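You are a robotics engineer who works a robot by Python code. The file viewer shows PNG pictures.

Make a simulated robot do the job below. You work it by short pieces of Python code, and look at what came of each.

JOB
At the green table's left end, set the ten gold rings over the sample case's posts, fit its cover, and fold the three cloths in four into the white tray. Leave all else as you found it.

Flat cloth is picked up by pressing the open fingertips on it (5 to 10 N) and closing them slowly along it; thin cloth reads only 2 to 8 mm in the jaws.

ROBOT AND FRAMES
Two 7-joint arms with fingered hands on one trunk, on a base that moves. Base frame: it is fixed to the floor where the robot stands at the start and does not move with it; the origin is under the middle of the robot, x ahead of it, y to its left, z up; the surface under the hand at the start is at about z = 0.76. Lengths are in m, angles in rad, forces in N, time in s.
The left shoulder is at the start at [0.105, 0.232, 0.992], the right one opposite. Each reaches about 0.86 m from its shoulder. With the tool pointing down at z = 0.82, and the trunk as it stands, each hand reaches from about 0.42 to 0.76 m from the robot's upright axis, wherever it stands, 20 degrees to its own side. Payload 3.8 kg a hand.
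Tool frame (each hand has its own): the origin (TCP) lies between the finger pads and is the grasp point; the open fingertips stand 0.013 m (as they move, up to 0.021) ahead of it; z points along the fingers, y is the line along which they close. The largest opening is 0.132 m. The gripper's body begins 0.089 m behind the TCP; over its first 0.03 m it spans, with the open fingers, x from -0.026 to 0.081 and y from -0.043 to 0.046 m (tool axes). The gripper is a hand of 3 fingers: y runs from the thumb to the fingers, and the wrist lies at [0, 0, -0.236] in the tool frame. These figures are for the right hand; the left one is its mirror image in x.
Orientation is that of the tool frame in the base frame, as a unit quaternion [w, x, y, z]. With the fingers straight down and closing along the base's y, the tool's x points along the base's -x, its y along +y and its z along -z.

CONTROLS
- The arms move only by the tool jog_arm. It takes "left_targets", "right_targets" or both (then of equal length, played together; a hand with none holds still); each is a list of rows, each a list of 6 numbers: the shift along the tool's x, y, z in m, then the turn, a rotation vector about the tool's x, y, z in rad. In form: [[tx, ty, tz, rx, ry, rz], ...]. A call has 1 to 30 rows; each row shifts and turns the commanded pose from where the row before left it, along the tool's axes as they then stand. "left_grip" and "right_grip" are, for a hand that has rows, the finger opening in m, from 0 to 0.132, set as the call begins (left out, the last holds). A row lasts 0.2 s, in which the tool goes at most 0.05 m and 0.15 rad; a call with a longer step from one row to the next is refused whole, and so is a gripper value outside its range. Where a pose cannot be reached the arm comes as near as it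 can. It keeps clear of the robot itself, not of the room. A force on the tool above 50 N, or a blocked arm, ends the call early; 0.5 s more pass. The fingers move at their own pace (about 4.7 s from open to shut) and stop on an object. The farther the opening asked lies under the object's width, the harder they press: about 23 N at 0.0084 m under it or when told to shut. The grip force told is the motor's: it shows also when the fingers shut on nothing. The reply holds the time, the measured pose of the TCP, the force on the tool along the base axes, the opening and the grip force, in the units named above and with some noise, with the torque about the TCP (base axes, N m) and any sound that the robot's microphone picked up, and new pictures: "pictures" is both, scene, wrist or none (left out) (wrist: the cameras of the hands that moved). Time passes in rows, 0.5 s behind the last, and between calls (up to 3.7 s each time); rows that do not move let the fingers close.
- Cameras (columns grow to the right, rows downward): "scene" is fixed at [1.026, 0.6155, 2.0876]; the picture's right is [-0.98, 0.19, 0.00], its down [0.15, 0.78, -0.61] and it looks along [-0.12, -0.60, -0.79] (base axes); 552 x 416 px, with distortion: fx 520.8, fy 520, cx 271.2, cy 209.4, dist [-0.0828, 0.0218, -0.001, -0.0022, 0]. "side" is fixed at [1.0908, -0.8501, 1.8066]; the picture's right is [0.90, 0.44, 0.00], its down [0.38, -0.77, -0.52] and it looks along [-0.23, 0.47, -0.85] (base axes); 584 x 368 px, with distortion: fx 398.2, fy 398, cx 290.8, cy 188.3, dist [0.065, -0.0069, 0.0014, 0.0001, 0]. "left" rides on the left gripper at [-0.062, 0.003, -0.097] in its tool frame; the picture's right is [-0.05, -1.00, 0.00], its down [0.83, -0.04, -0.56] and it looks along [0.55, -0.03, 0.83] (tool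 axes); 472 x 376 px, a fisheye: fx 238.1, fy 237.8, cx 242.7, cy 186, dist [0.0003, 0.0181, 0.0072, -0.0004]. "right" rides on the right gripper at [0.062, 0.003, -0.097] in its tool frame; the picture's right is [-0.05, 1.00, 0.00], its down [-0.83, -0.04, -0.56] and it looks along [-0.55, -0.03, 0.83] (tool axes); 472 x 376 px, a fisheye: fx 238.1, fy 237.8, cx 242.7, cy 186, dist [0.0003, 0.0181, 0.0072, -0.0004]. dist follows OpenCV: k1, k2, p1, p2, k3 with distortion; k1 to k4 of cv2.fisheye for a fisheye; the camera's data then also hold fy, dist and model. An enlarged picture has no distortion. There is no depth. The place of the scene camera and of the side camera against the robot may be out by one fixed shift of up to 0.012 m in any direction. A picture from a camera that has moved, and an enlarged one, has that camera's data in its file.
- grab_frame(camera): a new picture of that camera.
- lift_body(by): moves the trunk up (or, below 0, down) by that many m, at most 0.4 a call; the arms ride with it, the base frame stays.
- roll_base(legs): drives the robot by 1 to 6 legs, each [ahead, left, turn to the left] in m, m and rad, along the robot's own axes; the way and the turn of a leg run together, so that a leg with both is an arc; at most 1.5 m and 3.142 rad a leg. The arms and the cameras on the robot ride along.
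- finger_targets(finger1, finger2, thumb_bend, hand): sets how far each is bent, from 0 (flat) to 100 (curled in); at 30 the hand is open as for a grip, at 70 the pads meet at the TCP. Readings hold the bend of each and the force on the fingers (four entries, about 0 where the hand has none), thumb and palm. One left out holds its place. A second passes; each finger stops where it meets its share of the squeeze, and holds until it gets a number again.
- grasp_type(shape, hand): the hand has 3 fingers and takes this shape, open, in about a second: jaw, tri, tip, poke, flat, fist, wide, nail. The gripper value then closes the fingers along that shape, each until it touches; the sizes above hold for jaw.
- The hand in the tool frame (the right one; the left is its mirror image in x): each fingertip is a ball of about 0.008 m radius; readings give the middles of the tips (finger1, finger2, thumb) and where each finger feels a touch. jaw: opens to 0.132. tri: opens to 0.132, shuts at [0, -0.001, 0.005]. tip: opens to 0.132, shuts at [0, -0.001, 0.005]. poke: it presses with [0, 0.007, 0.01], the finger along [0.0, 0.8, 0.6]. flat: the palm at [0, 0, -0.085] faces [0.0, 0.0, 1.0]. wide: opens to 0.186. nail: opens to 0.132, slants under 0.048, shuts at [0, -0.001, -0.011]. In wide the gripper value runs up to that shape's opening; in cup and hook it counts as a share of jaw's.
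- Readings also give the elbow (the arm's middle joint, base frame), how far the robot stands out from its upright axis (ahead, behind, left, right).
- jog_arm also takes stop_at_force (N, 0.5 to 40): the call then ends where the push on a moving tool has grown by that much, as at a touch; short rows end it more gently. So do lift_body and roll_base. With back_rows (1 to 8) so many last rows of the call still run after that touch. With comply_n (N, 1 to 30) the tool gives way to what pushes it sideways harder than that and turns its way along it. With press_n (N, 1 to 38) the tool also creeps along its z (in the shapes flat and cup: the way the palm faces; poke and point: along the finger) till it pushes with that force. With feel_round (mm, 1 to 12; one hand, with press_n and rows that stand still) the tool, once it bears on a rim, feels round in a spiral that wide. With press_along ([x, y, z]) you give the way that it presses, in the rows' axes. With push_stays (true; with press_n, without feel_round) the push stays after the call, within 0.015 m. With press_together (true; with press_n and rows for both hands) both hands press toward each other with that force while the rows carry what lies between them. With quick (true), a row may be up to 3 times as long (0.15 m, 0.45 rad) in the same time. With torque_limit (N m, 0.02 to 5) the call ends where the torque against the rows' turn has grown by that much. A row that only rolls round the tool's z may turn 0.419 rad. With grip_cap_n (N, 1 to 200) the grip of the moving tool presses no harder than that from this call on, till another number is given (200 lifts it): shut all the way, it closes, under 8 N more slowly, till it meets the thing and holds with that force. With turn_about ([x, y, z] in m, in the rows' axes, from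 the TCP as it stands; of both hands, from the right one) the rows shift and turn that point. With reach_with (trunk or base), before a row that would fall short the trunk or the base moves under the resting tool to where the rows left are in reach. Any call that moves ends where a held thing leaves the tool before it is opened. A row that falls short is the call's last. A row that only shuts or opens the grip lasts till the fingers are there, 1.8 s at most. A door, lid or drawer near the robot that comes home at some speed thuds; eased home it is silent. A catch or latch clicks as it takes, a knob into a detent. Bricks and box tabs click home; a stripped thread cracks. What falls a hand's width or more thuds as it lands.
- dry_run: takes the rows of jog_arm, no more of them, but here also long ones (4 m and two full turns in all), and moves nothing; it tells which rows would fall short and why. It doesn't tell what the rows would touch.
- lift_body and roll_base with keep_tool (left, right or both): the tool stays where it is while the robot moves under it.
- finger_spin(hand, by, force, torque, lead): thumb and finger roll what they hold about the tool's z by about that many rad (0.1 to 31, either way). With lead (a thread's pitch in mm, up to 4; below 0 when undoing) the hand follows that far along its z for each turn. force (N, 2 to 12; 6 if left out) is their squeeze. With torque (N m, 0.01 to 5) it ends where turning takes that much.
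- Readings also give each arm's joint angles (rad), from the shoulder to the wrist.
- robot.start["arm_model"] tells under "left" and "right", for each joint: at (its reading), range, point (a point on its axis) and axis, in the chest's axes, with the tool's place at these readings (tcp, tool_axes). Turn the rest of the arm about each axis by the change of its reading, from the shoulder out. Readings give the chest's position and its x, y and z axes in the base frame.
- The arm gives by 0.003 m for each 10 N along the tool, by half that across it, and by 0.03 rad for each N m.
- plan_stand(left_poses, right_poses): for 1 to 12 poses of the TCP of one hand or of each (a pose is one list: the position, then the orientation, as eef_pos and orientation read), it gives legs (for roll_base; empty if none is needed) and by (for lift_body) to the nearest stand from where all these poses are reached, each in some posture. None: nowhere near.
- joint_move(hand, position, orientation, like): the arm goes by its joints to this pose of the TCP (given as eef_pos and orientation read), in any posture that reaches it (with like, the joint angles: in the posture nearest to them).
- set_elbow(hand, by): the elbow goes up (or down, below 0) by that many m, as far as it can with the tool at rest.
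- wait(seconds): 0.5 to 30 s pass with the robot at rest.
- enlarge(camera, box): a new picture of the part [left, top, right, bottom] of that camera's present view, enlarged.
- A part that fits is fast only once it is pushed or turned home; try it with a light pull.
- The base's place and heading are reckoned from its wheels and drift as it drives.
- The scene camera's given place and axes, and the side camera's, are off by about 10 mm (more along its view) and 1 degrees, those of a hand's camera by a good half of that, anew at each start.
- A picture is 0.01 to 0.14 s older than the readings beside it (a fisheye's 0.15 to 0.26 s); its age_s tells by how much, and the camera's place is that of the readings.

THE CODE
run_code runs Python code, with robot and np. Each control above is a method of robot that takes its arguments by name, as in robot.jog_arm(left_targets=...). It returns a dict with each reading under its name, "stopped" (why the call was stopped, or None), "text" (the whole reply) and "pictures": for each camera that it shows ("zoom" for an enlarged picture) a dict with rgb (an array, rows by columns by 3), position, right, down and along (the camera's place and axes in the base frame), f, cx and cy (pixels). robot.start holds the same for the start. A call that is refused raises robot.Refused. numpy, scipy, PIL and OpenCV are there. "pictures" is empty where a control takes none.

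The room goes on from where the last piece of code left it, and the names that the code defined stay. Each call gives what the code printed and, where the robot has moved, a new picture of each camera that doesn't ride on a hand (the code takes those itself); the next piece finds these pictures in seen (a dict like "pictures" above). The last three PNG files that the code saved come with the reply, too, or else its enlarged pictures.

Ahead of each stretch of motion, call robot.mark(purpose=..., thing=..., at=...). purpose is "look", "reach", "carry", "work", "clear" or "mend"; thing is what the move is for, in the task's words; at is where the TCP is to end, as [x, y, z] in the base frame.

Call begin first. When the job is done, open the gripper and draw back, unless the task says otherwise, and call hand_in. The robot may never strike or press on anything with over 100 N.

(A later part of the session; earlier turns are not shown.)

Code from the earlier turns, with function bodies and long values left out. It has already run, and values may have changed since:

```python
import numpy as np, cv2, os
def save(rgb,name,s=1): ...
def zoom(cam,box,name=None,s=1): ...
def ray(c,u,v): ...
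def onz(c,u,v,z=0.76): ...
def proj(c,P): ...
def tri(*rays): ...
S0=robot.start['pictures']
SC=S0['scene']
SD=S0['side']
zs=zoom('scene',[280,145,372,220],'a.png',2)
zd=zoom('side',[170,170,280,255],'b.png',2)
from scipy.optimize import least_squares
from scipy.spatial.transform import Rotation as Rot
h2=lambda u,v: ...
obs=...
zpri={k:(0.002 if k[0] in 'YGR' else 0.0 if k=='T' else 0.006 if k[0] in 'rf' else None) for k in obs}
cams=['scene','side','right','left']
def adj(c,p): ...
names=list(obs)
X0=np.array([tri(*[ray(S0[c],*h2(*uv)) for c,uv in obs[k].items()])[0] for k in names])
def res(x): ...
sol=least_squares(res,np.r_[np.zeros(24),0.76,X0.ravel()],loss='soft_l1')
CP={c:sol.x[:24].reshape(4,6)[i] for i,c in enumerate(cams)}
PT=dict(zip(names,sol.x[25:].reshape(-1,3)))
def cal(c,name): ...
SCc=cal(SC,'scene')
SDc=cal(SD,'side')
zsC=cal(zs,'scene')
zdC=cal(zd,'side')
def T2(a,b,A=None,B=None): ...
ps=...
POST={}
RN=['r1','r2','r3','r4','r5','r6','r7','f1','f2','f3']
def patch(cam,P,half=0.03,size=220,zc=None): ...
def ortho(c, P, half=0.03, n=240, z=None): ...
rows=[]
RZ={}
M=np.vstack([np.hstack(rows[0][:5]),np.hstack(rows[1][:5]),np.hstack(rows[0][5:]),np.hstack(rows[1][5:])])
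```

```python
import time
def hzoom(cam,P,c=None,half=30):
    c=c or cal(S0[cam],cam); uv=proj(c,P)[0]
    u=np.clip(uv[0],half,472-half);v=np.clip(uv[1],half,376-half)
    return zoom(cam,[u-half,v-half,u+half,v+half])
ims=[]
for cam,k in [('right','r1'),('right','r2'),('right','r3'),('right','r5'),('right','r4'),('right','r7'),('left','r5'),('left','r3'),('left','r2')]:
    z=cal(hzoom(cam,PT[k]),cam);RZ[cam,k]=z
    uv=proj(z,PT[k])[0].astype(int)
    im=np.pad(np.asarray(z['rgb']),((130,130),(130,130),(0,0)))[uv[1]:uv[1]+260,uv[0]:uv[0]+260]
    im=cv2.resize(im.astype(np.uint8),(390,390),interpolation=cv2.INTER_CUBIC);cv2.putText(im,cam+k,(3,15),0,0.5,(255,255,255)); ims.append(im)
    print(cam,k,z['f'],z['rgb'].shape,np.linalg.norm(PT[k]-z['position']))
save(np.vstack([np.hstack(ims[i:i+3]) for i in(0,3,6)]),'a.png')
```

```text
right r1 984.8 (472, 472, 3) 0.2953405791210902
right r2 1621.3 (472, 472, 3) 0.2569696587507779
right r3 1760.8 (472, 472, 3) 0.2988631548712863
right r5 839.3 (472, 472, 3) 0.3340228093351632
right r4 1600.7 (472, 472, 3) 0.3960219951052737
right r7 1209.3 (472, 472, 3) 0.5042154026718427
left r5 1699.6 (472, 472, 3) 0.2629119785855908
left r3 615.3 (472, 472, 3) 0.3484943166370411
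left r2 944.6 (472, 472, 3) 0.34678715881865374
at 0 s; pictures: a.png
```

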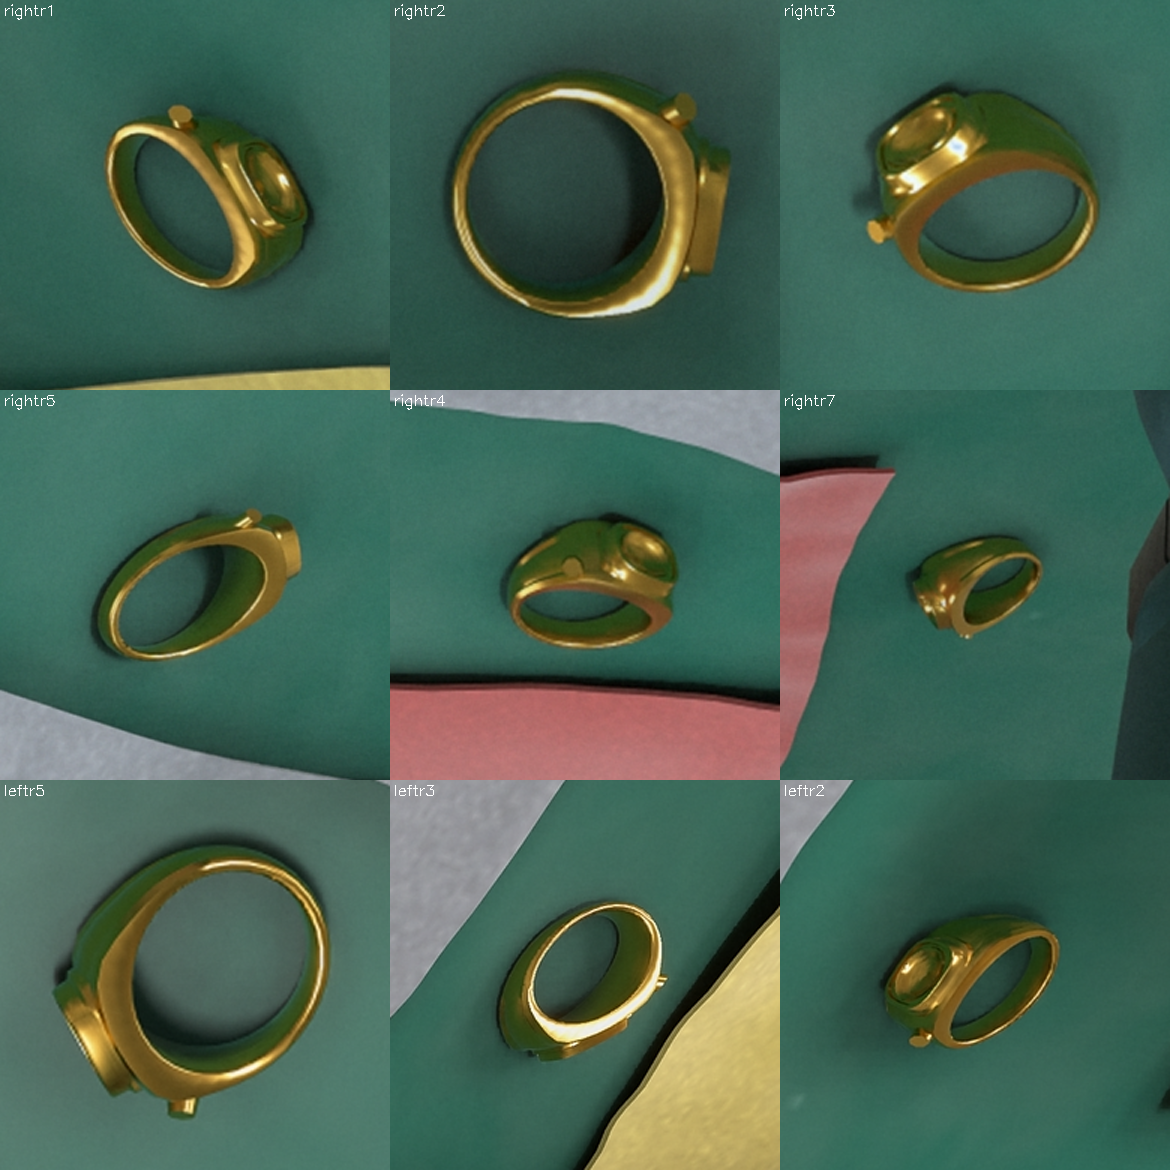

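```python
from scipy import ndimage as ndi
def ringmask(c,P,rad=0.024):
    uv=proj(c,P)[0]; s=c['f']/max(1e-6,(np.array(P)-c['position'])@c['along'])
    rp=int(rad*s*1.15)+4
    u0,v0=int(uv[0])-rp,int(uv[1])-rp
    im=np.asarray(c['rgb']).astype(np.float32); H,W=im.shape[:2]
    pad=rp*2+5
    valid=np.pad(np.ones((H,W),bool),pad); im=np.pad(im,((pad,pad),(pad,pad),(0,0)),mode='edge')
    sub=im[v0+pad:v0+pad+2*rp,u0+pad:u0+pad+2*rp]; valid=valid[v0+pad:v0+pad+2*rp,u0+pad:u0+pad+2*rp]
    k=min(1.0,130/(2*rp)); n=int(round(2*rp*k)); k=n/(2*rp)
    sub=cv2.resize(sub,(n,n),interpolation=cv2.INTER_AREA); valid=cv2.resize(valid.astype(np.float32),(n,n))>0.9
    q=(sub[...,0]-sub[...,2])/(sub[...,1]+12)
    bg=np.percentile(q,35)
    m=np.clip((q-bg-0.15)/0.3,0,1); m=np.maximum(m,np.clip((sub[...,0]-190)/40,0,1))
    lab,nl=ndi.label(ndi.binary_dilation(m>0.5,iterations=1))
    yy,xx=np.mgrid[:n,:n]; wgt=np.exp(-((xx-n/2)**2+(yy-n/2)**2)/(2*(n/5)**2))
    sc=ndi.sum(wgt*m,lab,range(1,nl+1)); keep=lab==(1+int(np.argmax(sc)))
    m=m*ndi.binary_dilation(keep,iterations=1)
    c2={a:c[a] for a in('position','right','down','along')}
    c2.update(f=c['f']*k,cx=(c['cx']-u0+0.5)*k-0.5,cy=(c['cy']-v0+0.5)*k-0.5,rgb=sub,m=m.astype(np.float32),valid=valid)
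    return c2
# shape: ri,t0,t1,w0,w1,pw,pt,bx,by,bz,tilt
SH=np.array([10.3,1.5,3.5,2.2,7.5,1.5,3.0,17,6.5,5.5,0.15])
TH=np.linspace(-np.pi,np.pi,33)
def ringparts(sh):
    ri,t0,t1,w0,w1,pw,pt,bx,by,bz,tilt=sh
    g=np.clip((1+np.cos(TH))/2,1e-9,1)
    t=t0+(t1-t0)*g**pt; w=w0+(w1-w0)*g**pw
    rr=np.stack([np.full_like(t,ri),ri+0.6*t,ri+t,ri+t,ri+0.6*t,np.full_like(t,ri)],1)
    zz=np.stack([w,w,0.7*w,-0.7*w,-w,-w],1)
    sec=np.stack([rr*np.cos(TH)[:,None],rr*np.sin(TH)[:,None],zz],2)
    a=np.linspace(0,2*np.pi,12,endpoint=False)+np.pi/12
    sq=lambda v:np.sign(v)*np.abs(v)**0.6
    bez=np.concatenate([np.stack([np.full(12,x),by*sq(np.cos(a)),bz*sq(np.sin(a))],1) for x in(ri+2,bx)])
    return sec/1000,bez/1000
def ringR(yaw,tilt,roll=0): return Rot.from_euler('ZYX',[yaw,-tilt,roll]).as_matrix()
def render(c,parts,P,R,ss=3):
    sec,bez=parts; n=c['m'].shape[0]
    pts=np.concatenate([sec.reshape(-1,3),bez])@R.T+P
    uv=(proj(c,pts)+0.5)*ss-0.5
    uv=np.round(uv*16).astype(np.int32)
    su=uv[:sec.shape[0]*6].reshape(-1,6,2); im=np.zeros((n*ss,n*ss),np.uint8)
    for i in range(len(su)-1): cv2.fillConvexPoly(im,cv2.convexHull(su[i:i+2].reshape(-1,2)),255,8,4)
    cv2.fillConvexPoly(im,cv2.convexHull(uv[-len(bez):]),255,8,4)
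    return cv2.resize(im,(n,n),interpolation=cv2.INTER_AREA).astype(np.float32)/255
def blur(a,s): return cv2.GaussianBlur(a,(0,0),s)
def lm(fun,x,steps,iters=15):
    x=np.array(x,float);steps=np.array(steps,float);r=fun(x);lam=1e-3
    for it in range(iters):
        J=np.stack([(fun(x+np.eye(len(x))[i]*steps[i])-fun(x-np.eye(len(x))[i]*steps[i]))/2 for i in range(len(x))],1)
        A=J.T@J;g=J.T@r;ok=False
        for _ in range(6):
            d=-np.linalg.solve(A+lam*np.diag(np.diag(A))+1e-9*np.eye(len(x)),g)
            r2=fun(x+d*steps)
            if r2@r2<r@r: x=x+d*steps;imp=1-(r2@r2)/(r@r);r=r2;lam/=3;ok=True;break
            lam*=6
        if not ok or imp<1e-3:break
    return x,float(r@r)
def fitring(c,P,sh,yaw=None,zc=None):
    parts=ringparts(sh); zc=P[2] if zc is None else zc; best=None
    n=c['m'].shape[0]; ys,xs=np.nonzero(ndi.binary_fill_holes(c['m']>0.5))
    P0=onz(c,xs.mean(),ys.mean(),zc)
    for y0 in ([yaw] if yaw is not None else np.arange(8)*np.pi/4):
        x=np.array([P0[0]-0.002*np.cos(y0),P0[1]-0.002*np.sin(y0),y0])
        for s in(4,1.2):
            f=lambda x:(blur(render(c,parts,np.array([x[0],x[1],zc]),ringR(x[2],sh[-1]))-c['m'],s)*c['valid']).ravel()
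            x,e=lm(f,x,[0.0002,0.0002,0.04],8)
        if best is None or e<best[1]:best=(x,e)
    return best
def overlay(c,sh,P,R,size=300):
    m=render(c,ringparts(sh),P,R); im=cv2.resize(np.clip(c['rgb'],0,255).astype(np.uint8),(size,size),interpolation=cv2.INTER_CUBIC)
    mm=cv2.resize(m,(size,size),interpolation=cv2.INTER_LINEAR)>0.5
    im[mm^ndi.binary_erosion(mm)]=(255,0,255);return im
views=[('right','r1'),('right','r2'),('right','r3'),('right','r5'),('right','r4'),('left','r5'),('left','r3'),('left','r2')]
t=time.time()
VM={v:ringmask(RZ[v],PT[v[1]]) for v in views}
FIT={v:fitring(VM[v],PT[v[1]],SH,zc=0.768)[0] for v in views}
print(FIT,time.time()-t)
ims=[overlay(VM[v],SH,np.r_[FIT[v][:2],0.768],ringR(FIT[v][2],SH[-1])) for v in views]
ms=[np.repeat(cv2.resize((VM[v]['m']*255).astype(np.uint8),(300,300))[...,None],3,2) for v in views]
save(np.vstack([np.hstack(ims[:4]),np.hstack(ms[:4]),np.hstack(ims[4:]),np.hstack(ms[4:])]),'a.png')
```

```text
{('right', 'r1'): array([ 0.3038, -0.4432,  1.7193]), ('right', 'r2'): array([ 0.3519, -0.2497,  1.5079]), ('right', 'r3'): array([ 0.4539, -0.2598,  3.7269]), ('right', 'r5'): array([ 0.3397, -0.0561,  2.2484]), ('right', 'r4'): array([ 0.5864, -0.2035,  2.7055]), ('left', 'r5'): array([ 0.3387, -0.0563,  2.1722]), ('left', 'r3'): array([ 0.4529, -0.259 ,  3.6721]), ('left', 'r2'): array([ 0.3509, -0.248 ,  1.3852])} 1.8382022380828857
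at 0 s; pictures: a.png
```

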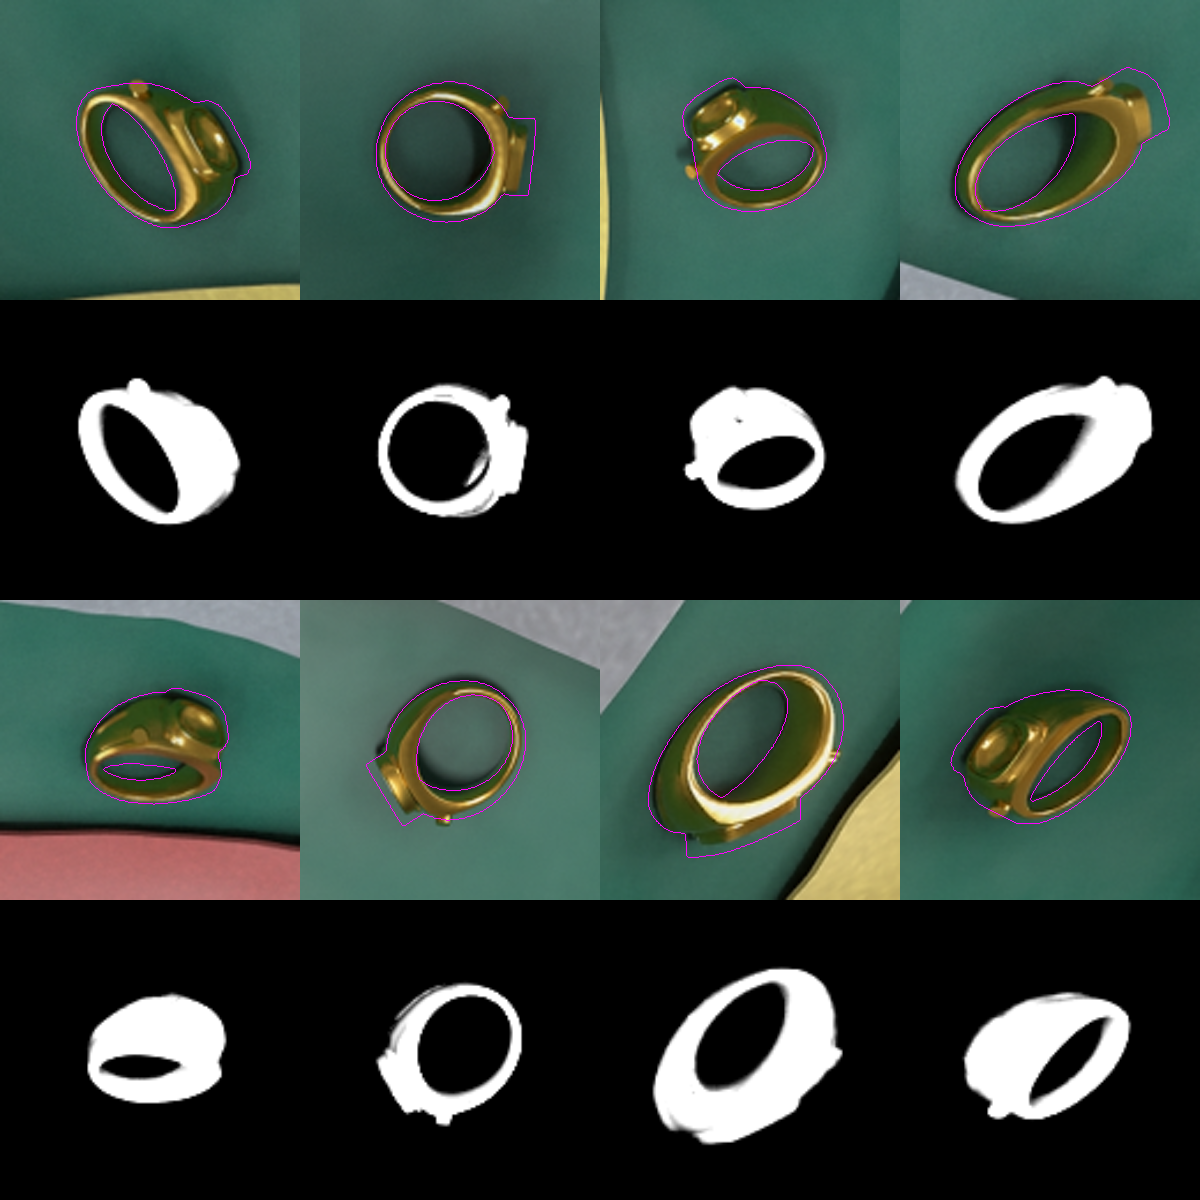

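```python
_render0=render
STUB=np.array([0.78,14.5,2.5])
def ringparts(sh):
    ri,t0,t1,w0,w1,pw,pt,bx,by,bz,tilt=sh
    g=np.clip((1+np.cos(TH))/2,1e-9,1)
    t=t0+(t1-t0)*g**pt; w=w0+(w1-w0)*g**pw
    rr=np.stack([np.full_like(t,ri),ri+0.6*t,ri+t,ri+t,ri+0.6*t,np.full_like(t,ri)],1)
    zz=np.stack([w,w,0.7*w,-0.7*w,-w,-w],1)
    sec=np.stack([rr*np.cos(TH)[:,None],rr*np.sin(TH)[:,None],zz],2)
    a=np.linspace(0,2*np.pi,12,endpoint=False)+np.pi/12
    sq=lambda v:np.sign(v)*np.abs(v)**0.6
    bez=np.concatenate([np.stack([np.full(12,x),by*sq(np.cos(a)),bz*sq(np.sin(a))],1) for x in(ri+2,bx)])
    return sec/1000,bez/1000
for rep in range(4):
    f=lambda sh:np.concatenate([(blur(render(VM[v],ringparts(sh),np.r_[FIT[v][:2],0.768],ringR(FIT[v][2],sh[-1]))-VM[v]['m'],1.2)).ravel() for v in views])
    SH,e=lm(f,SH,[0.15,0.15,0.2,0.2,0.3,0.2,0.4,0.3,0.3,0.3,0.02],8)
    FIT={v:fitring(VM[v],PT[v[1]],SH,yaw=FIT[v][2],zc=0.768)[0] for v in views}
    print(SH,e)
ims=[overlay(VM[v],SH,np.r_[FIT[v][:2],0.768],ringR(FIT[v][2],SH[-1])) for v in views]
save(np.vstack([np.hstack(ims[:4]),np.hstack(ims[4:])]),'a.png')
for v in views: print(v,FIT[v])
ims=[]
for cam in('scene','side'):
    for k in RN:
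        v=(cam,k);VM[v]=ringmask(RZ[v],PT[k],0.022);FIT[v],e=fitring(VM[v],PT[k],SH,zc=0.768);FIT[v][2]%=2*np.pi;print(v,FIT[v],round(e,1))
        ims.append(overlay(VM[v],SH,np.r_[FIT[v][:2],0.768],ringR(FIT[v][2],SH[-1]),240))
save(np.vstack([np.hstack(ims[i:i+5]) for i in(0,10,5,15)]),'b.png')
```

```text
[10.2149  1.0055  4.1482  2.2465  6.4329  1.7757  4.2931 15.1763  5.8123
  4.7487  0.147 ] 434.9918212890625
[10.1745  1.0267  4.3738  2.2147  6.4328  1.6969  4.7025 15.1687  5.5523
  4.7502  0.1431] 353.5057373046875
[10.1745  1.0267  4.3738  2.2147  6.4328  1.6969  4.7025 15.1687  5.5523
  4.7502  0.1431] 349.6440124511719
[10.1732  1.0289  4.3829  2.2171  6.4349  1.7007  4.7229 15.1695  5.5433
  4.7442  0.1433] 348.77874755859375
('right', 'r1') [ 0.3037 -0.4432  1.7188]
('right', 'r2') [ 0.3518 -0.2497  1.4837]
('right', 'r3') [ 0.4538 -0.2597  3.7763]
('right', 'r5') [ 0.3396 -0.0561  2.1959]
('right', 'r4') [ 0.5859 -0.2038  2.5332]
('left', 'r5') [ 0.3387 -0.0563  2.1474]
('left', 'r3') [ 0.4529 -0.2589  3.7435]
('left', 'r2') [ 0.3512 -0.2482  1.4251]
('scene', 'r1') [ 0.3049 -0.4435  1.7652] 21.4
('scene', 'r2') [ 0.3525 -0.2487  1.4903] 23.5
('scene', 'r3') [ 0.4553 -0.2593  3.7067] 55.7
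('scene', 'r4') [ 0.5875 -0.203   2.5178] 40.7
('scene', 'r5') [ 0.3402 -0.0537  2.1222] 30.2
('scene', 'r6') [0.5512 0.0038 5.3777] 59.1
('scene', 'r7') [ 0.6629 -0.0536  5.3096] 233.2
('scene', 'f1') [ 0.9495 -0.4252  3.8387] 30.8
('scene', 'f2') [ 1.1502 -0.312   2.9768] 393.5
('scene', 'f3') [ 1.4321 -0.4442  5.374 ] 37.0
('side', 'r1') [ 0.3039 -0.4473  1.714 ] 42.3
('side', 'r2') [ 0.3519 -0.2519  1.4422] 29.5
('side', 'r3') [ 0.4553 -0.2618  3.8259] 28.4
('side', 'r4') [ 0.5879 -0.2051  2.6298] 44.0
('side', 'r5') [ 0.3404 -0.0566  2.1336] 141.1
('side', 'r6') [0.5524 0.0013 5.2989] 12.0
('side', 'r7') [ 0.664  -0.0568  5.0736] 9.9
('side', 'f1') [ 0.9504 -0.4272  3.8917] 28.1
('side', 'f2') [ 1.1516 -0.3145  3.2037] 31.3
('side', 'f3') [ 1.4337 -0.4458  5.2486] 61.9
at 0 s; pictures: a.png, b.png
```

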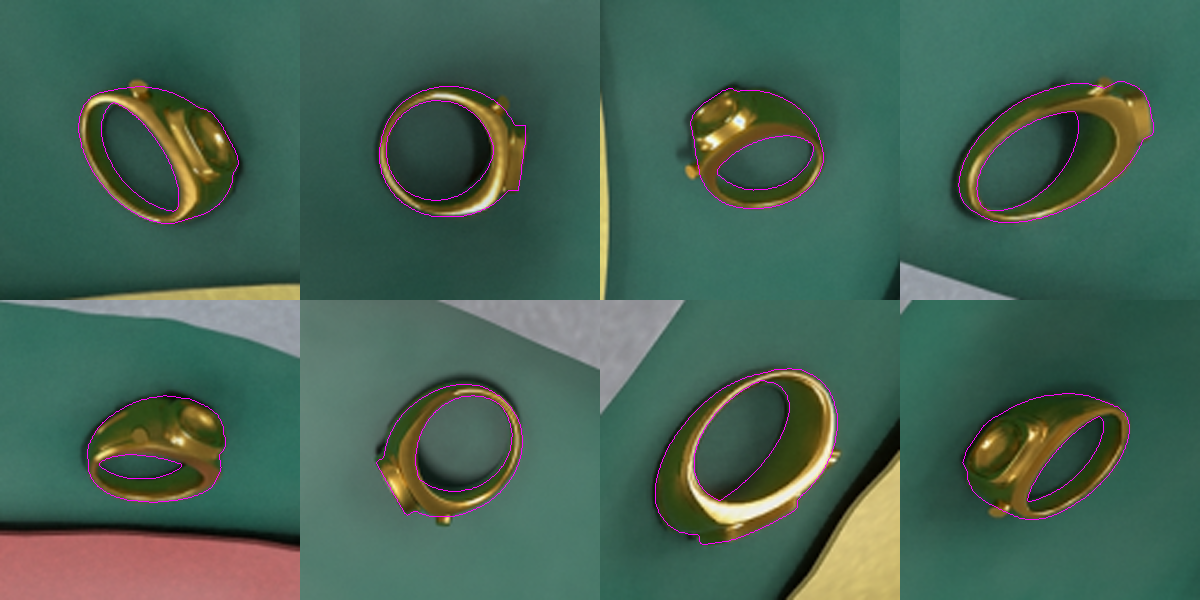

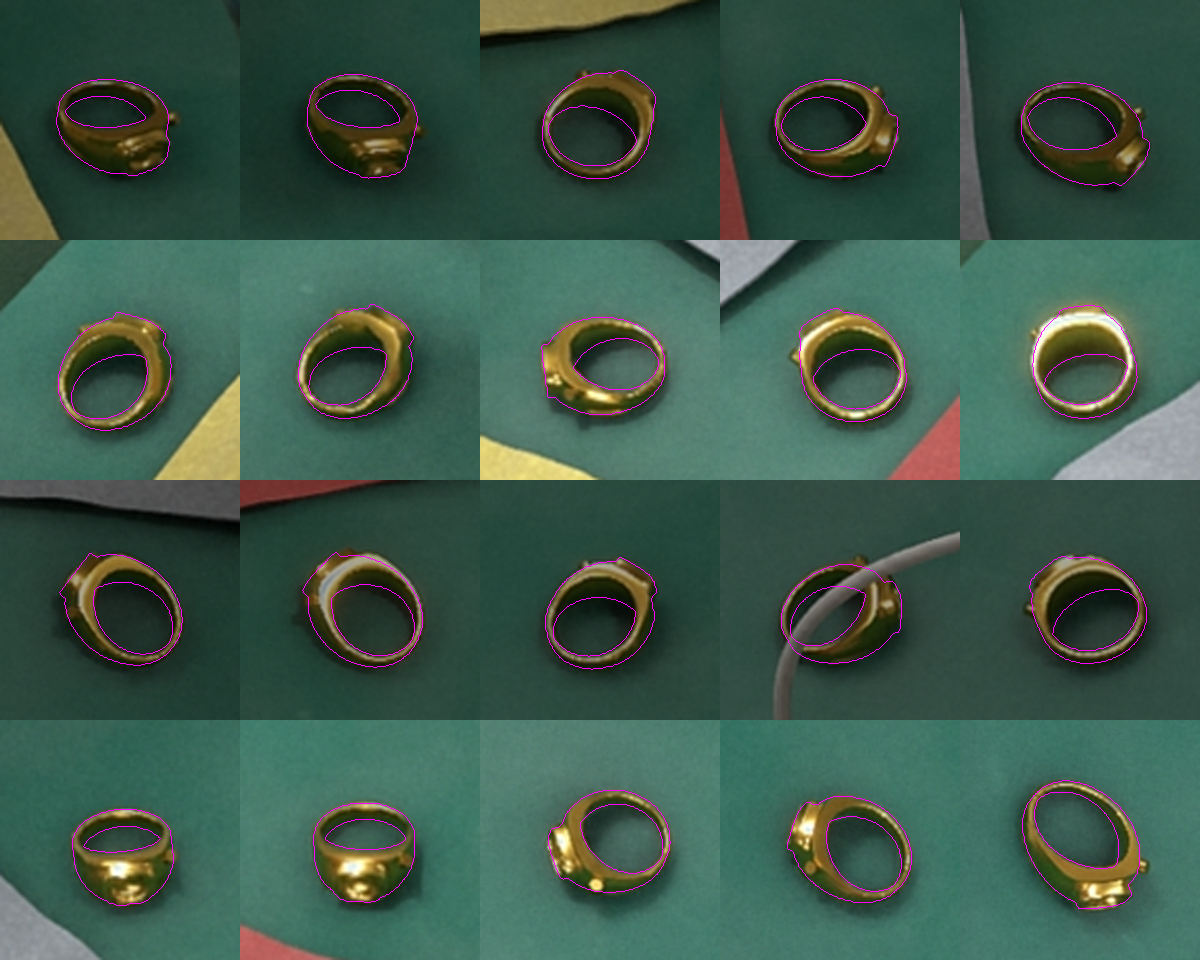

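```python
from scipy.spatial.transform import Slerp
ST={'r':robot.start}
def q2R(q): return Rot.from_quat([q[1],q[2],q[3],q[0]]).as_matrix()
def R2q(R): q=Rot.from_matrix(R).as_quat(); return [float(q[3]),float(q[0]),float(q[1]),float(q[2])]
R0=np.diag([-1.,1,-1]); D=np.pi/180
def Rz(a): return Rot.from_rotvec([0,0,a]).as_matrix()
def Rd(psi,pitch=0,roll=0):
    # tool down, yaw psi (deg); pitch>0 leans the fingers toward the direction psi; roll>0 leans them toward tool +y
    return Rz(psi*D)@Rot.from_rotvec([0,-pitch*D,0]).as_matrix()@Rot.from_rotvec([roll*D,0,0]).as_matrix()@R0
def upd(r):
    if isinstance(r,dict) and 'right_eef_pos' in r: ST['r']=r
    return r
def pose(h): r=ST['r']; return np.array(r[h+'_eef_pos'],float),q2R(r[h+'_orientation'])
def yawof(R): v=-R[:,0]; return np.arctan2(v[1],v[0])/D
def torows(p0,Ra,ps,Rs):
    rows=[];p=p0;R=Ra
    for pp,RR in zip(ps,Rs):
        rows.append([float(x) for x in np.r_[R.T@(pp-p),Rot.from_matrix(R.T@RR).as_rotvec()]]);p=pp;R=RR
    return rows
def dry(h,poses):
    p,R=pose(h); rows=torows(p,R,[np.array(a,float) for a,b in poses],[b for a,b in poses])
    r=robot.dry_run(**{h+'_targets':rows}); return r['text']
AM=robot.start['arm_model']
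def fk(h,q,full=False):
    m=AM[h];R=np.eye(3);t=np.zeros(3);pts=[];axs=[]
    for i in range(7):
        a=np.array(m['axis'][i]);p=np.array(m['point'][i]);pts.append(R@p+t);axs.append(R@a)
        Ri=Rot.from_rotvec(a/np.linalg.norm(a)*(q[i]-m['at'][i])).as_matrix()
        t=R@(p-Ri@p)+t;R=R@Ri
    P=R@np.array(m['tcp'])+t;RT=R@np.array(m['tool_axes']).T
    return (P,RT,np.array(pts),np.array(axs)) if full else (P,RT)
def chest(r=None):
    r=r or ST['r']; return np.array(r['chest position']),np.array(r['chest axes']).T
cp,cR=chest()
for h in('left','right'):
    P,RT=fk(h,ST['r'][h+'_joint angles']);print(cp+cR@P,ST['r'][h+'_eef_pos'],'\n',cR@RT)
RING={}
for k in RN:
    vs=[v for v in FIT if v[1]==k and v not in[('scene','f2'),('scene','r7')]]
    RING[k]=np.r_[np.mean([FIT[v][:2] for v in vs],0),np.mean([FIT[v][2] for v in vs])/D];print(k,RING[k])
psi={'r1':-81,'r2':-96,'r3':35,'r4':-33,'r5':-57,'r6':-56,'r7':-68}
for k in psi:
    print(k,dry('right',[(np.r_[RING[k][:2],0.82],Rd(psi[k])),(np.r_[RING[k][:2],0.76],Rd(psi[k]))]))
for k in POST:
    for ps_ in(-49,41): print(k,ps_,dry('right',[(np.r_[POST[k][:2],0.84],Rd(ps_)),(np.r_[POST[k][:2],0.77],Rd(ps_))]))
```

```text
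[ 0.3686 -0.014   0.9199] [0.3682, -0.0142, 0.9196] 
 [[-1.0001  0.002  -0.0056]
 [ 0.0019  1.      0.0055]
 [ 0.0056  0.0055 -1.0001]]
[ 0.3386 -0.2842  0.9136] [0.3385, -0.2844, 0.9133] 
 [[-1.      0.0022 -0.0025]
 [ 0.0022  1.     -0.0014]
 [ 0.0025 -0.0015 -1.    ]]
r1 [ 0.3042 -0.4447 99.274 ]
r2 [ 0.3518 -0.2496 83.6708]
r3 [  0.4543  -0.2599 215.61  ]
r4 [  0.5871  -0.204  146.6936]
r5 [  0.3397  -0.0557 123.1723]
r6 [  0.5518   0.0025 305.863 ]
r7 [  0.664   -0.0568 290.6971]
f1 [  0.9499  -0.4262 221.4583]
f2 [  1.1516  -0.3145 183.5591]
f3 [  1.4329  -0.445  304.316 ]
r1 every row is in reach
right fingertips at the last pose, as now bent (base frame): [[0.375, -0.421, 0.755], [0.379, -0.445, 0.755], [0.23, -0.456, 0.756]]
r2 every row is in reach
right fingertips at the last pose, as now bent (base frame): [[0.427, -0.245, 0.755], [0.424, -0.269, 0.755], [0.277, -0.242, 0.756]]
r3 every row is in reach
right fingertips at the last pose, as now bent (base frame): [[0.402, -0.206, 0.755], [0.422, -0.192, 0.755], [0.497, -0.321, 0.756]]
r4 every row is in reach
right fingertips at the last pose, as now bent (base frame): [[0.617, -0.135, 0.756], [0.638, -0.148, 0.756], [0.546, -0.267, 0.756]]
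r5 right hand would fall short: row 1, 2 (row 1: the arm would meet the other arm; short by 0.038 m and 0.157 rad; the last pose is in reach with the trunk moved by -0.1 m; with reach_with the robot looks for a place from which the rows are in reach)
right fingertips at the last pose, as now bent (base frame): [[0.395, -0.005, 0.755], [0.409, -0.025, 0.755], [0.277, -0.096, 0.756]]
r6 every row is in reach
right fingertips at the last pose, as now bent (base frame): [[0.607, 0.054, 0.756], [0.62, 0.034, 0.756], [0.49, -0.039, 0.756]]
r7 every row is in reach
right fingertips at the last pose, as now bent (base frame): [[0.728, -0.018, 0.756], [0.737, -0.04, 0.756], [0.595, -0.085, 0.757]]
n0 -49 every row is in reach
right fingertips at the last pose, as now bent (base frame): [[0.658, -0.47, 0.765], [0.673, -0.489, 0.765], [0.553, -0.577, 0.766]]
n0 41 every row is in reach
right fingertips at the last pose, as now bent (base frame): [[0.552, -0.48, 0.765], [0.57, -0.464, 0.765], [0.659, -0.585, 0.766]]
n1 -49 every row is in reach
right fingertips at the last pose, as now bent (base frame): [[0.66, -0.433, 0.765], [0.676, -0.451, 0.765], [0.555, -0.54, 0.766]]
n1 41 every row is in reach
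right fingertips at the last pose, as now bent (base frame): [[0.555, -0.443, 0.765], [0.573, -0.427, 0.765], [0.661, -0.547, 0.766]]
n2 -49 every row is in reach
right fingertips at the last pose, as now bent (base frame): [[0.663, -0.396, 0.765], [0.679, -0.414, 0.765], [0.558, -0.503, 0.766]]
n2 41 every row is in reach
right fingertips at the last pose, as now bent (base frame): [[0.557, -0.406, 0.765], [0.576, -0.39, 0.765], [0.664, -0.51, 0.766]]
n3 -49 every row is in reach
right fingertips at the last pose, as now bent (base frame): [[0.665, -0.359, 0.765], [0.681, -0.377, 0.765], [0.561, -0.466, 0.766]]
n3 41 every row is in reach
right fingertips at the last pose, as now bent (base frame): [[0.56, -0.369, 0.765], [0.578, -0.353, 0.765], [0.667, -0.473, 0.766]]
n4 -49 every row is in reach
right fingertips at the last pose, as now bent (base frame): [[0.668, -0.322, 0.765], [0.684, -0.34, 0.765], [0.563, -0.429, 0.766]]
n4 41 every row is in reach
right fingertips at the last pose, as now bent (base frame): [[0.562, -0.332, 0.765], [0.58, -0.316, 0.765], [0.669, -0.436, 0.766]]
f0 -49 every row is in reach
right fingertips at the last pose, as now bent (base frame): [[0.695, -0.473, 0.765], [0.711, -0.491, 0.765], [0.59, -0.579, 0.766]]
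f0 41 every row is in reach
right fingertips at the last pose, as now bent (base frame): [[0.59, -0.482, 0.765], [0.608, -0.466, 0.765], [0.696, -0.587, 0.766]]
f1 -49 every row is in reach
right fingertips at the last pose, as now bent (base frame): [[0.697, -0.436, 0.765], [0.713, -0.454, 0.765], [0.593, -0.543, 0.766]]
f1 41 every row is in reach
right fingertips at the last pose, as now bent (base frame): [[0.592, -0.445, 0.765], [0.61, -0.43, 0.765], [0.699, -0.55, 0.766]]
f2 -49 every row is in reach
right fingertips at the last pose, as now bent (base frame): [[0.7, -0.399, 0.765], [0.716, -0.417, 0.765], [0.596, -0.505, 0.766]]
f2 41 every row is in reach
right fingertips at the last pose, as now bent (base frame): [[0.595, -0.408, 0.765], [0.613, -0.392, 0.765], [0.701, -0.513, 0.766]]
f3 -49 every row is in reach
right fingertips at the last pose, as now bent (base frame): [[0.703, -0.362, 0.765], [0.718, -0.38, 0.765], [0.598, -0.468, 0.766]]
f3 41 every row is in reach
right fingertips at the last pose, as now bent (base frame): [[0.597, -0.371, 0.765], [0.615, -0.355, 0.765], [0.704, -0.476, 0.766]]
f4 -49 every row is in reach
right fingertips at the last pose, as now bent (base frame): [[0.705, -0.325, 0.765], [0.721, -0.343, 0.765], [0.6, -0.431, 0.766]]
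f4 41 every row is in reach
right fingertips at the last pose, as now bent (base frame): [[0.599, -0.334, 0.765], [0.618, -0.318, 0.765], [0.706, -0.439, 0.766]]
at 0 s; pictures: scene, side
```

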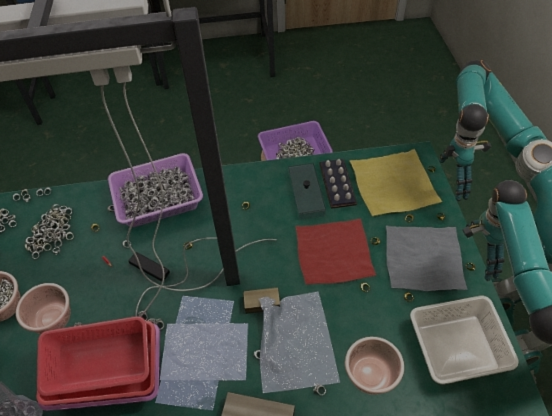

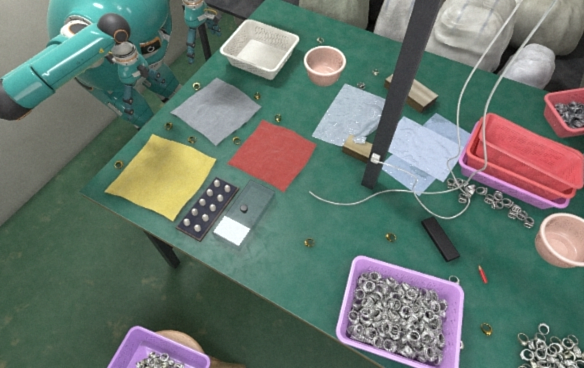

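```python
def bez(ctrl,n=200):
    from math import comb
    c=np.array(ctrl,float);k=len(c)-1;t=np.linspace(0,1,n)[:,None]
    return sum(comb(k,i)*t**i*(1-t)**(k-i)*c[i] for i in range(k+1))
def sstep(t): t=np.clip(t,0,1);return t*t*(3-2*t)
def rounded(pts,rad=0.03,n=240):
    pts=[np.array(p,float) for p in pts];out=[pts[0]]
    for i in range(1,len(pts)-1):
        a,b,c=pts[i-1:i+2];la=np.linalg.norm(a-b);lc=np.linalg.norm(c-b)
        if la<1e-6 or lc<1e-6: continue
        r_=rad[i-1] if np.ndim(rad) else rad
        ra=min(r_,la*(1 if i==1 else .5));rc=min(r_,lc*(1 if i==len(pts)-2 else .5))
        out+=list(bez([b+(a-b)/la*ra,b,b+(c-b)/lc*rc],20))
    out.append(pts[-1]);out=np.array(out)
    s=np.r_[0,np.cumsum(np.linalg.norm(np.diff(out,axis=0),axis=1)+1e-12)]
    u=np.linspace(0,s[-1],n);return np.stack([np.interp(u,s,out[:,i]) for i in range(3)],1)
def rots(Ra,Rb,n,a=0,b=1,dyaw=None):
    t=np.clip((np.linspace(0,1,n)-a)/(b-a),0,1);t=0.5*t+0.5*sstep(t)
    ya,yb=yawof(Ra),yawof(Rb); dy=((yb-ya+180)%360-180) if dyaw is None else dyaw
    sl=Slerp([0,1],Rot.from_matrix([Rz(-ya*D)@Ra,Rz(-yb*D)@Rb]))(t).as_matrix()
    return np.array([Rz((ya+dy*tt)*D)@s for tt,s in zip(t,sl)])
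def timing(paths,v=0.042,w=0.135,nmin=2,ease=(1.5,2)):
    cost=0
    for P,RR in paths:
        dp=np.linalg.norm(np.diff(P,axis=0),axis=1); dr=Rot.from_matrix(np.einsum('nji,njk->nik',RR[:-1],RR[1:])).magnitude()
        cost=np.maximum(cost,np.maximum(dp/v,dr/w))
    s=np.r_[0,np.cumsum(cost+1e-9)];n=max(nmin,int(np.ceil(s[-1])))
    while True:
        k=np.arange(n)+0.5;sp=np.minimum(1,np.minimum(k/ease[0],(n-k)/ease[1]))
        if sp.sum()>=s[-1]:break
        n+=1
    u=np.interp(np.cumsum(sp)/sp.sum()*s[-1],s,np.arange(len(s)))
    out=[]
    for P,RR in paths:
        ps=np.stack([np.interp(u,np.arange(len(P)),P[:,i]) for i in range(3)],1)
        out.append((ps,Slerp(np.arange(len(P)),Rot.from_matrix(RR))(np.clip(u,0,len(P)-1)).as_matrix()))
    return out
def path(h,pts,R=None,rad=0.04,a=0,b=1,dyaw=None):
    p,Ra=pose(h);P=rounded([p]+list(pts),rad);return P,rots(Ra,Ra if R is None else R,len(P),a,b,dyaw)
def show(r,hs=('right',)):
    for h in hs:
        print(f"t={r['t']} {h} p={r[h+'_eef_pos']} yaw={yawof(q2R(r[h+'_orientation'])):.1f} z={q2R(r[h+'_orientation'])[:,2].round(3)} F={r[h+'_ft_force']} w={r[h+'_grip_width']} gf={r[h+'_grip_force']} ff={r[h+'_finger forces']} stop={r['stopped']}")
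    ex=[l for l in r['text'].split('\n') if not l.startswith(('left_','right_','t:','trunk travel','robot x','stands out','chest ','at '))]
    if ex: print('  |',' | '.join(ex))
def play(paths,grip=None,test=False,v=0.042,w=0.135,nmin=2,hold=0,ease=(1.5,2),**kw):
    hs=list(paths);T=timing([paths[h] for h in hs],v,w,nmin,ease)
    rows={h:torows(*pose(h),*T[i])+[[0.]*6]*hold for i,h in enumerate(hs)};n=len(rows[hs[0]])
    if test:
        k=np.unique(np.linspace(0,len(T[0][0])-1,min(30,len(T[0][0]))).round().astype(int))
        t=robot.dry_run(**{h+'_targets':torows(*pose(h),T[i][0][k],T[i][1][k]) for i,h in enumerate(hs)})['text']
        t=' '.join(l for l in t.split('\n') if 'fingertips at' not in l);print(n,'rows:',t);return t.startswith('every row is in reach')
    for i in range(0,n,30):
        a={h+'_targets':rows[h][i:i+30] for h in hs}
        if grip and i==0:a.update({h+'_grip':g for h,g in grip.items()})
        r=upd(robot.jog_arm(**a,**kw))
        if r['stopped']:break
    show(r,hs);return r
def mark(p,t,at): robot.mark(purpose=p,thing=t,at=[round(float(x),4) for x in at])
k='r3';tgt=np.r_[RING[k][:2],0.805]
pr=path('right',[tgt+[0,0,0.05],tgt],Rd(35.6),rad=0.06,b=0.9); pl=path('left',[[0.36,0.25,0.97]])
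if play({'right':pr,'left':pl},test=True):
    mark('reach','gold ring',np.r_[RING[k][:2],0.765])
    r=upd(robot.grasp_type(shape='nail',hand='right'));print(r['right_fingertips'],r['right_grip_width'])
    pr=path('right',[tgt+[0,0,0.05],tgt],Rd(35.6),rad=0.06,b=0.9); pl=path('left',[[0.36,0.25,0.97]])
    r=play({'right':pr,'left':pl},grip={'right':0.034},nmin=15)
    print(r['text'])
    g=robot.grab_frame(camera='right');G1=g['pictures']['right'];save(G1['rgb'],'a.png',2);print(g['text'])
```

```text
9 rows: every row is in reach
[[0.0125, 0.0737, 0.004], [-0.012, 0.0741, 0.0053], [0.0003, -0.075, 0.0041]] 0.1319
t=4.4 right p=[0.4539, -0.2596, 0.8051] yaw=35.5 z=[ 0.004 -0.001 -1.   ] F=[-0.2, -0.2, 0.1] w=0.0337 gf=0.0 ff=[0.0, 0.0, 0.0, 0.0, 0.0, 0.1] stop=None
t=4.4 left p=[0.3599, 0.2495, 0.9703] yaw=-0.1 z=[-0.008  0.004 -1.   ] F=[-0.3, 0.2, 0.1] w=0.1319 gf=0.1 ff=[0.0, 0.0, 0.1, 0.1, 0.0, 0.0] stop=None
  | left joints allow a turn about the tool's z of: [2.618, -3.316] | right joints allow a turn about the tool's z of: [4.014, -1.745]
t: 4.4
left_eef_pos: [0.3599, 0.2495, 0.9703]
left_orientation: [-0.004, 0.001, 1.0, 0.002]
left_ft_force: [-0.3, 0.2, 0.1]
left_ft_torque: [-0.03, -0.05, 0.0]
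left_grip_width: 0.1319
left_grip_force: 0.1
left_shape: jaw
left_bend: [30.0, 30.0, 30.0]
left_finger forces: [0.0, 0.0, 0.1, 0.1, 0.0, 0.0]
left_fingertips: [[-0.0119, 0.0739, 0.0051], [0.0117, 0.0739, 0.0051], [0.0005, -0.0748, 0.0043]]
left_joint angles: [2.32, 1.63, -0.984, 2.194, -0.923, 1.904, -0.325]
left_elbow: [0.2511, 0.5033, 1.0941]
right_eef_pos: [0.4539, -0.2596, 0.8051]
right_orientation: [0.002, -0.305, 0.952, -0.001]
right_ft_force: [-0.2, -0.2, 0.1]
right_ft_torque: [0.03, -0.03, 0.01]
right_grip_width: 0.0337
right_grip_force: 0.0
right_shape: nail
right_bend: [64.0, 64.0, 48.0]
right_finger forces: [0.0, 0.0, 0.0, 0.0, 0.0, 0.1]
right_fingertips: [[0.0125, 0.0248, -0.0111], [-0.0122, 0.025, -0.011], [0.0004, -0.0262, -0.0119]]
right_joint angles: [1.728, 1.504, -0.899, 2.121, 1.719, -1.669, -1.127]
right_elbow: [0.284, -0.5041, 1.008]
left joints allow a turn about the tool's z of: [2.618, -3.316]
right joints allow a turn about the tool's z of: [4.014, -1.745]
trunk travel left (down, up): [-0.278, 0.203]
robot x, y, heading: [0.0025, 0.0014, 0.002]
stands out: [0.5, 0.29, 0.57, 0.57]
chest position: [0.0586, 0.0001, 0.9817]
chest axes: [[0.8313, 0.0, -0.5558], [0.0, 1.0, 0.0], [0.5558, 0.0, 0.8313]]
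taken
at 4 s; pictures: scene, side, a.png
```

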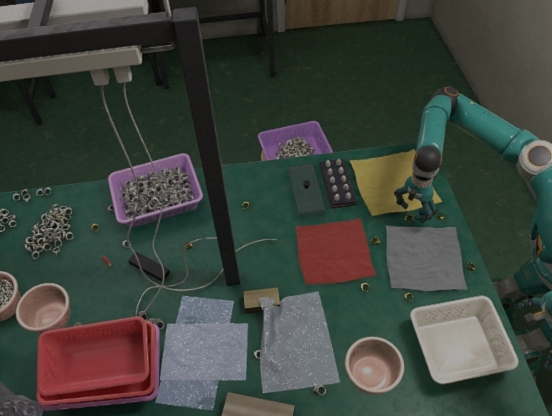

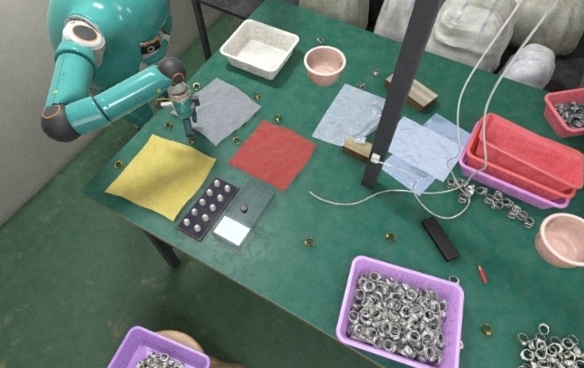

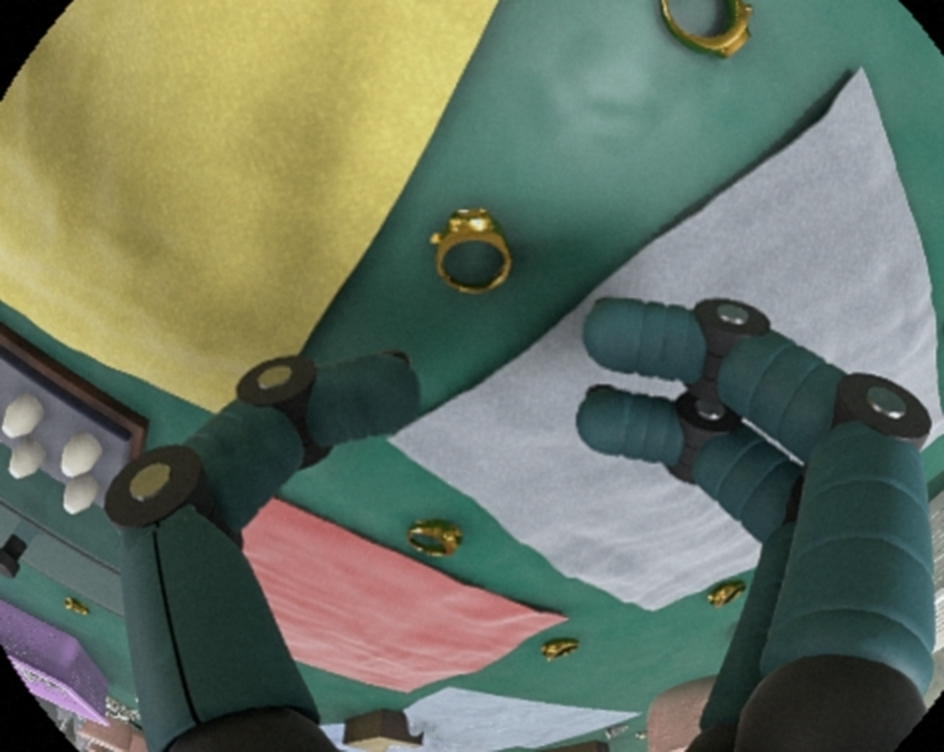

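```python
Z1=zoom('right',[130,85,400,255],'a.png',2)
p,R=pose('right')
zA=patch('scene',p+[0,0,0.0]);save(zA['rgb'],'b.png',2)
uv=proj(SDc,p)[0]; zB=cal(zoom('side',[uv[0]-48,uv[1]-40,uv[0]+48,uv[1]+22]),'side');save(zB['rgb'],'c.png',2)
tips=np.array(ST['r']['right_fingertips'])@R.T+p
print('tips in hand zoom (2x)',proj(Z1,tips)*2+0.5, Z1['f'])
print('scene',proj(zA,tips)*2+.5);print('side',proj(zB,tips)*2+.5)
print('ring',proj(Z1,np.r_[RING['r3'][:2],0.768])*2+.5)
```

```text
tips in hand zoom (2x) [[544.2321 481.6638]
 [532.6401 613.4446]
 [205.9133 568.0084]] 342.8
scene [[667.2914 417.2486]
 [614.3467 474.6924]
 [475.7221 339.8533]]
side [[524.2927 395.1656]
 [617.3284 382.2096]
 [577.7614 535.4273]]
ring [[373.9188 427.262 ]]
at 4 s; pictures: a.png, b.png, c.png
```

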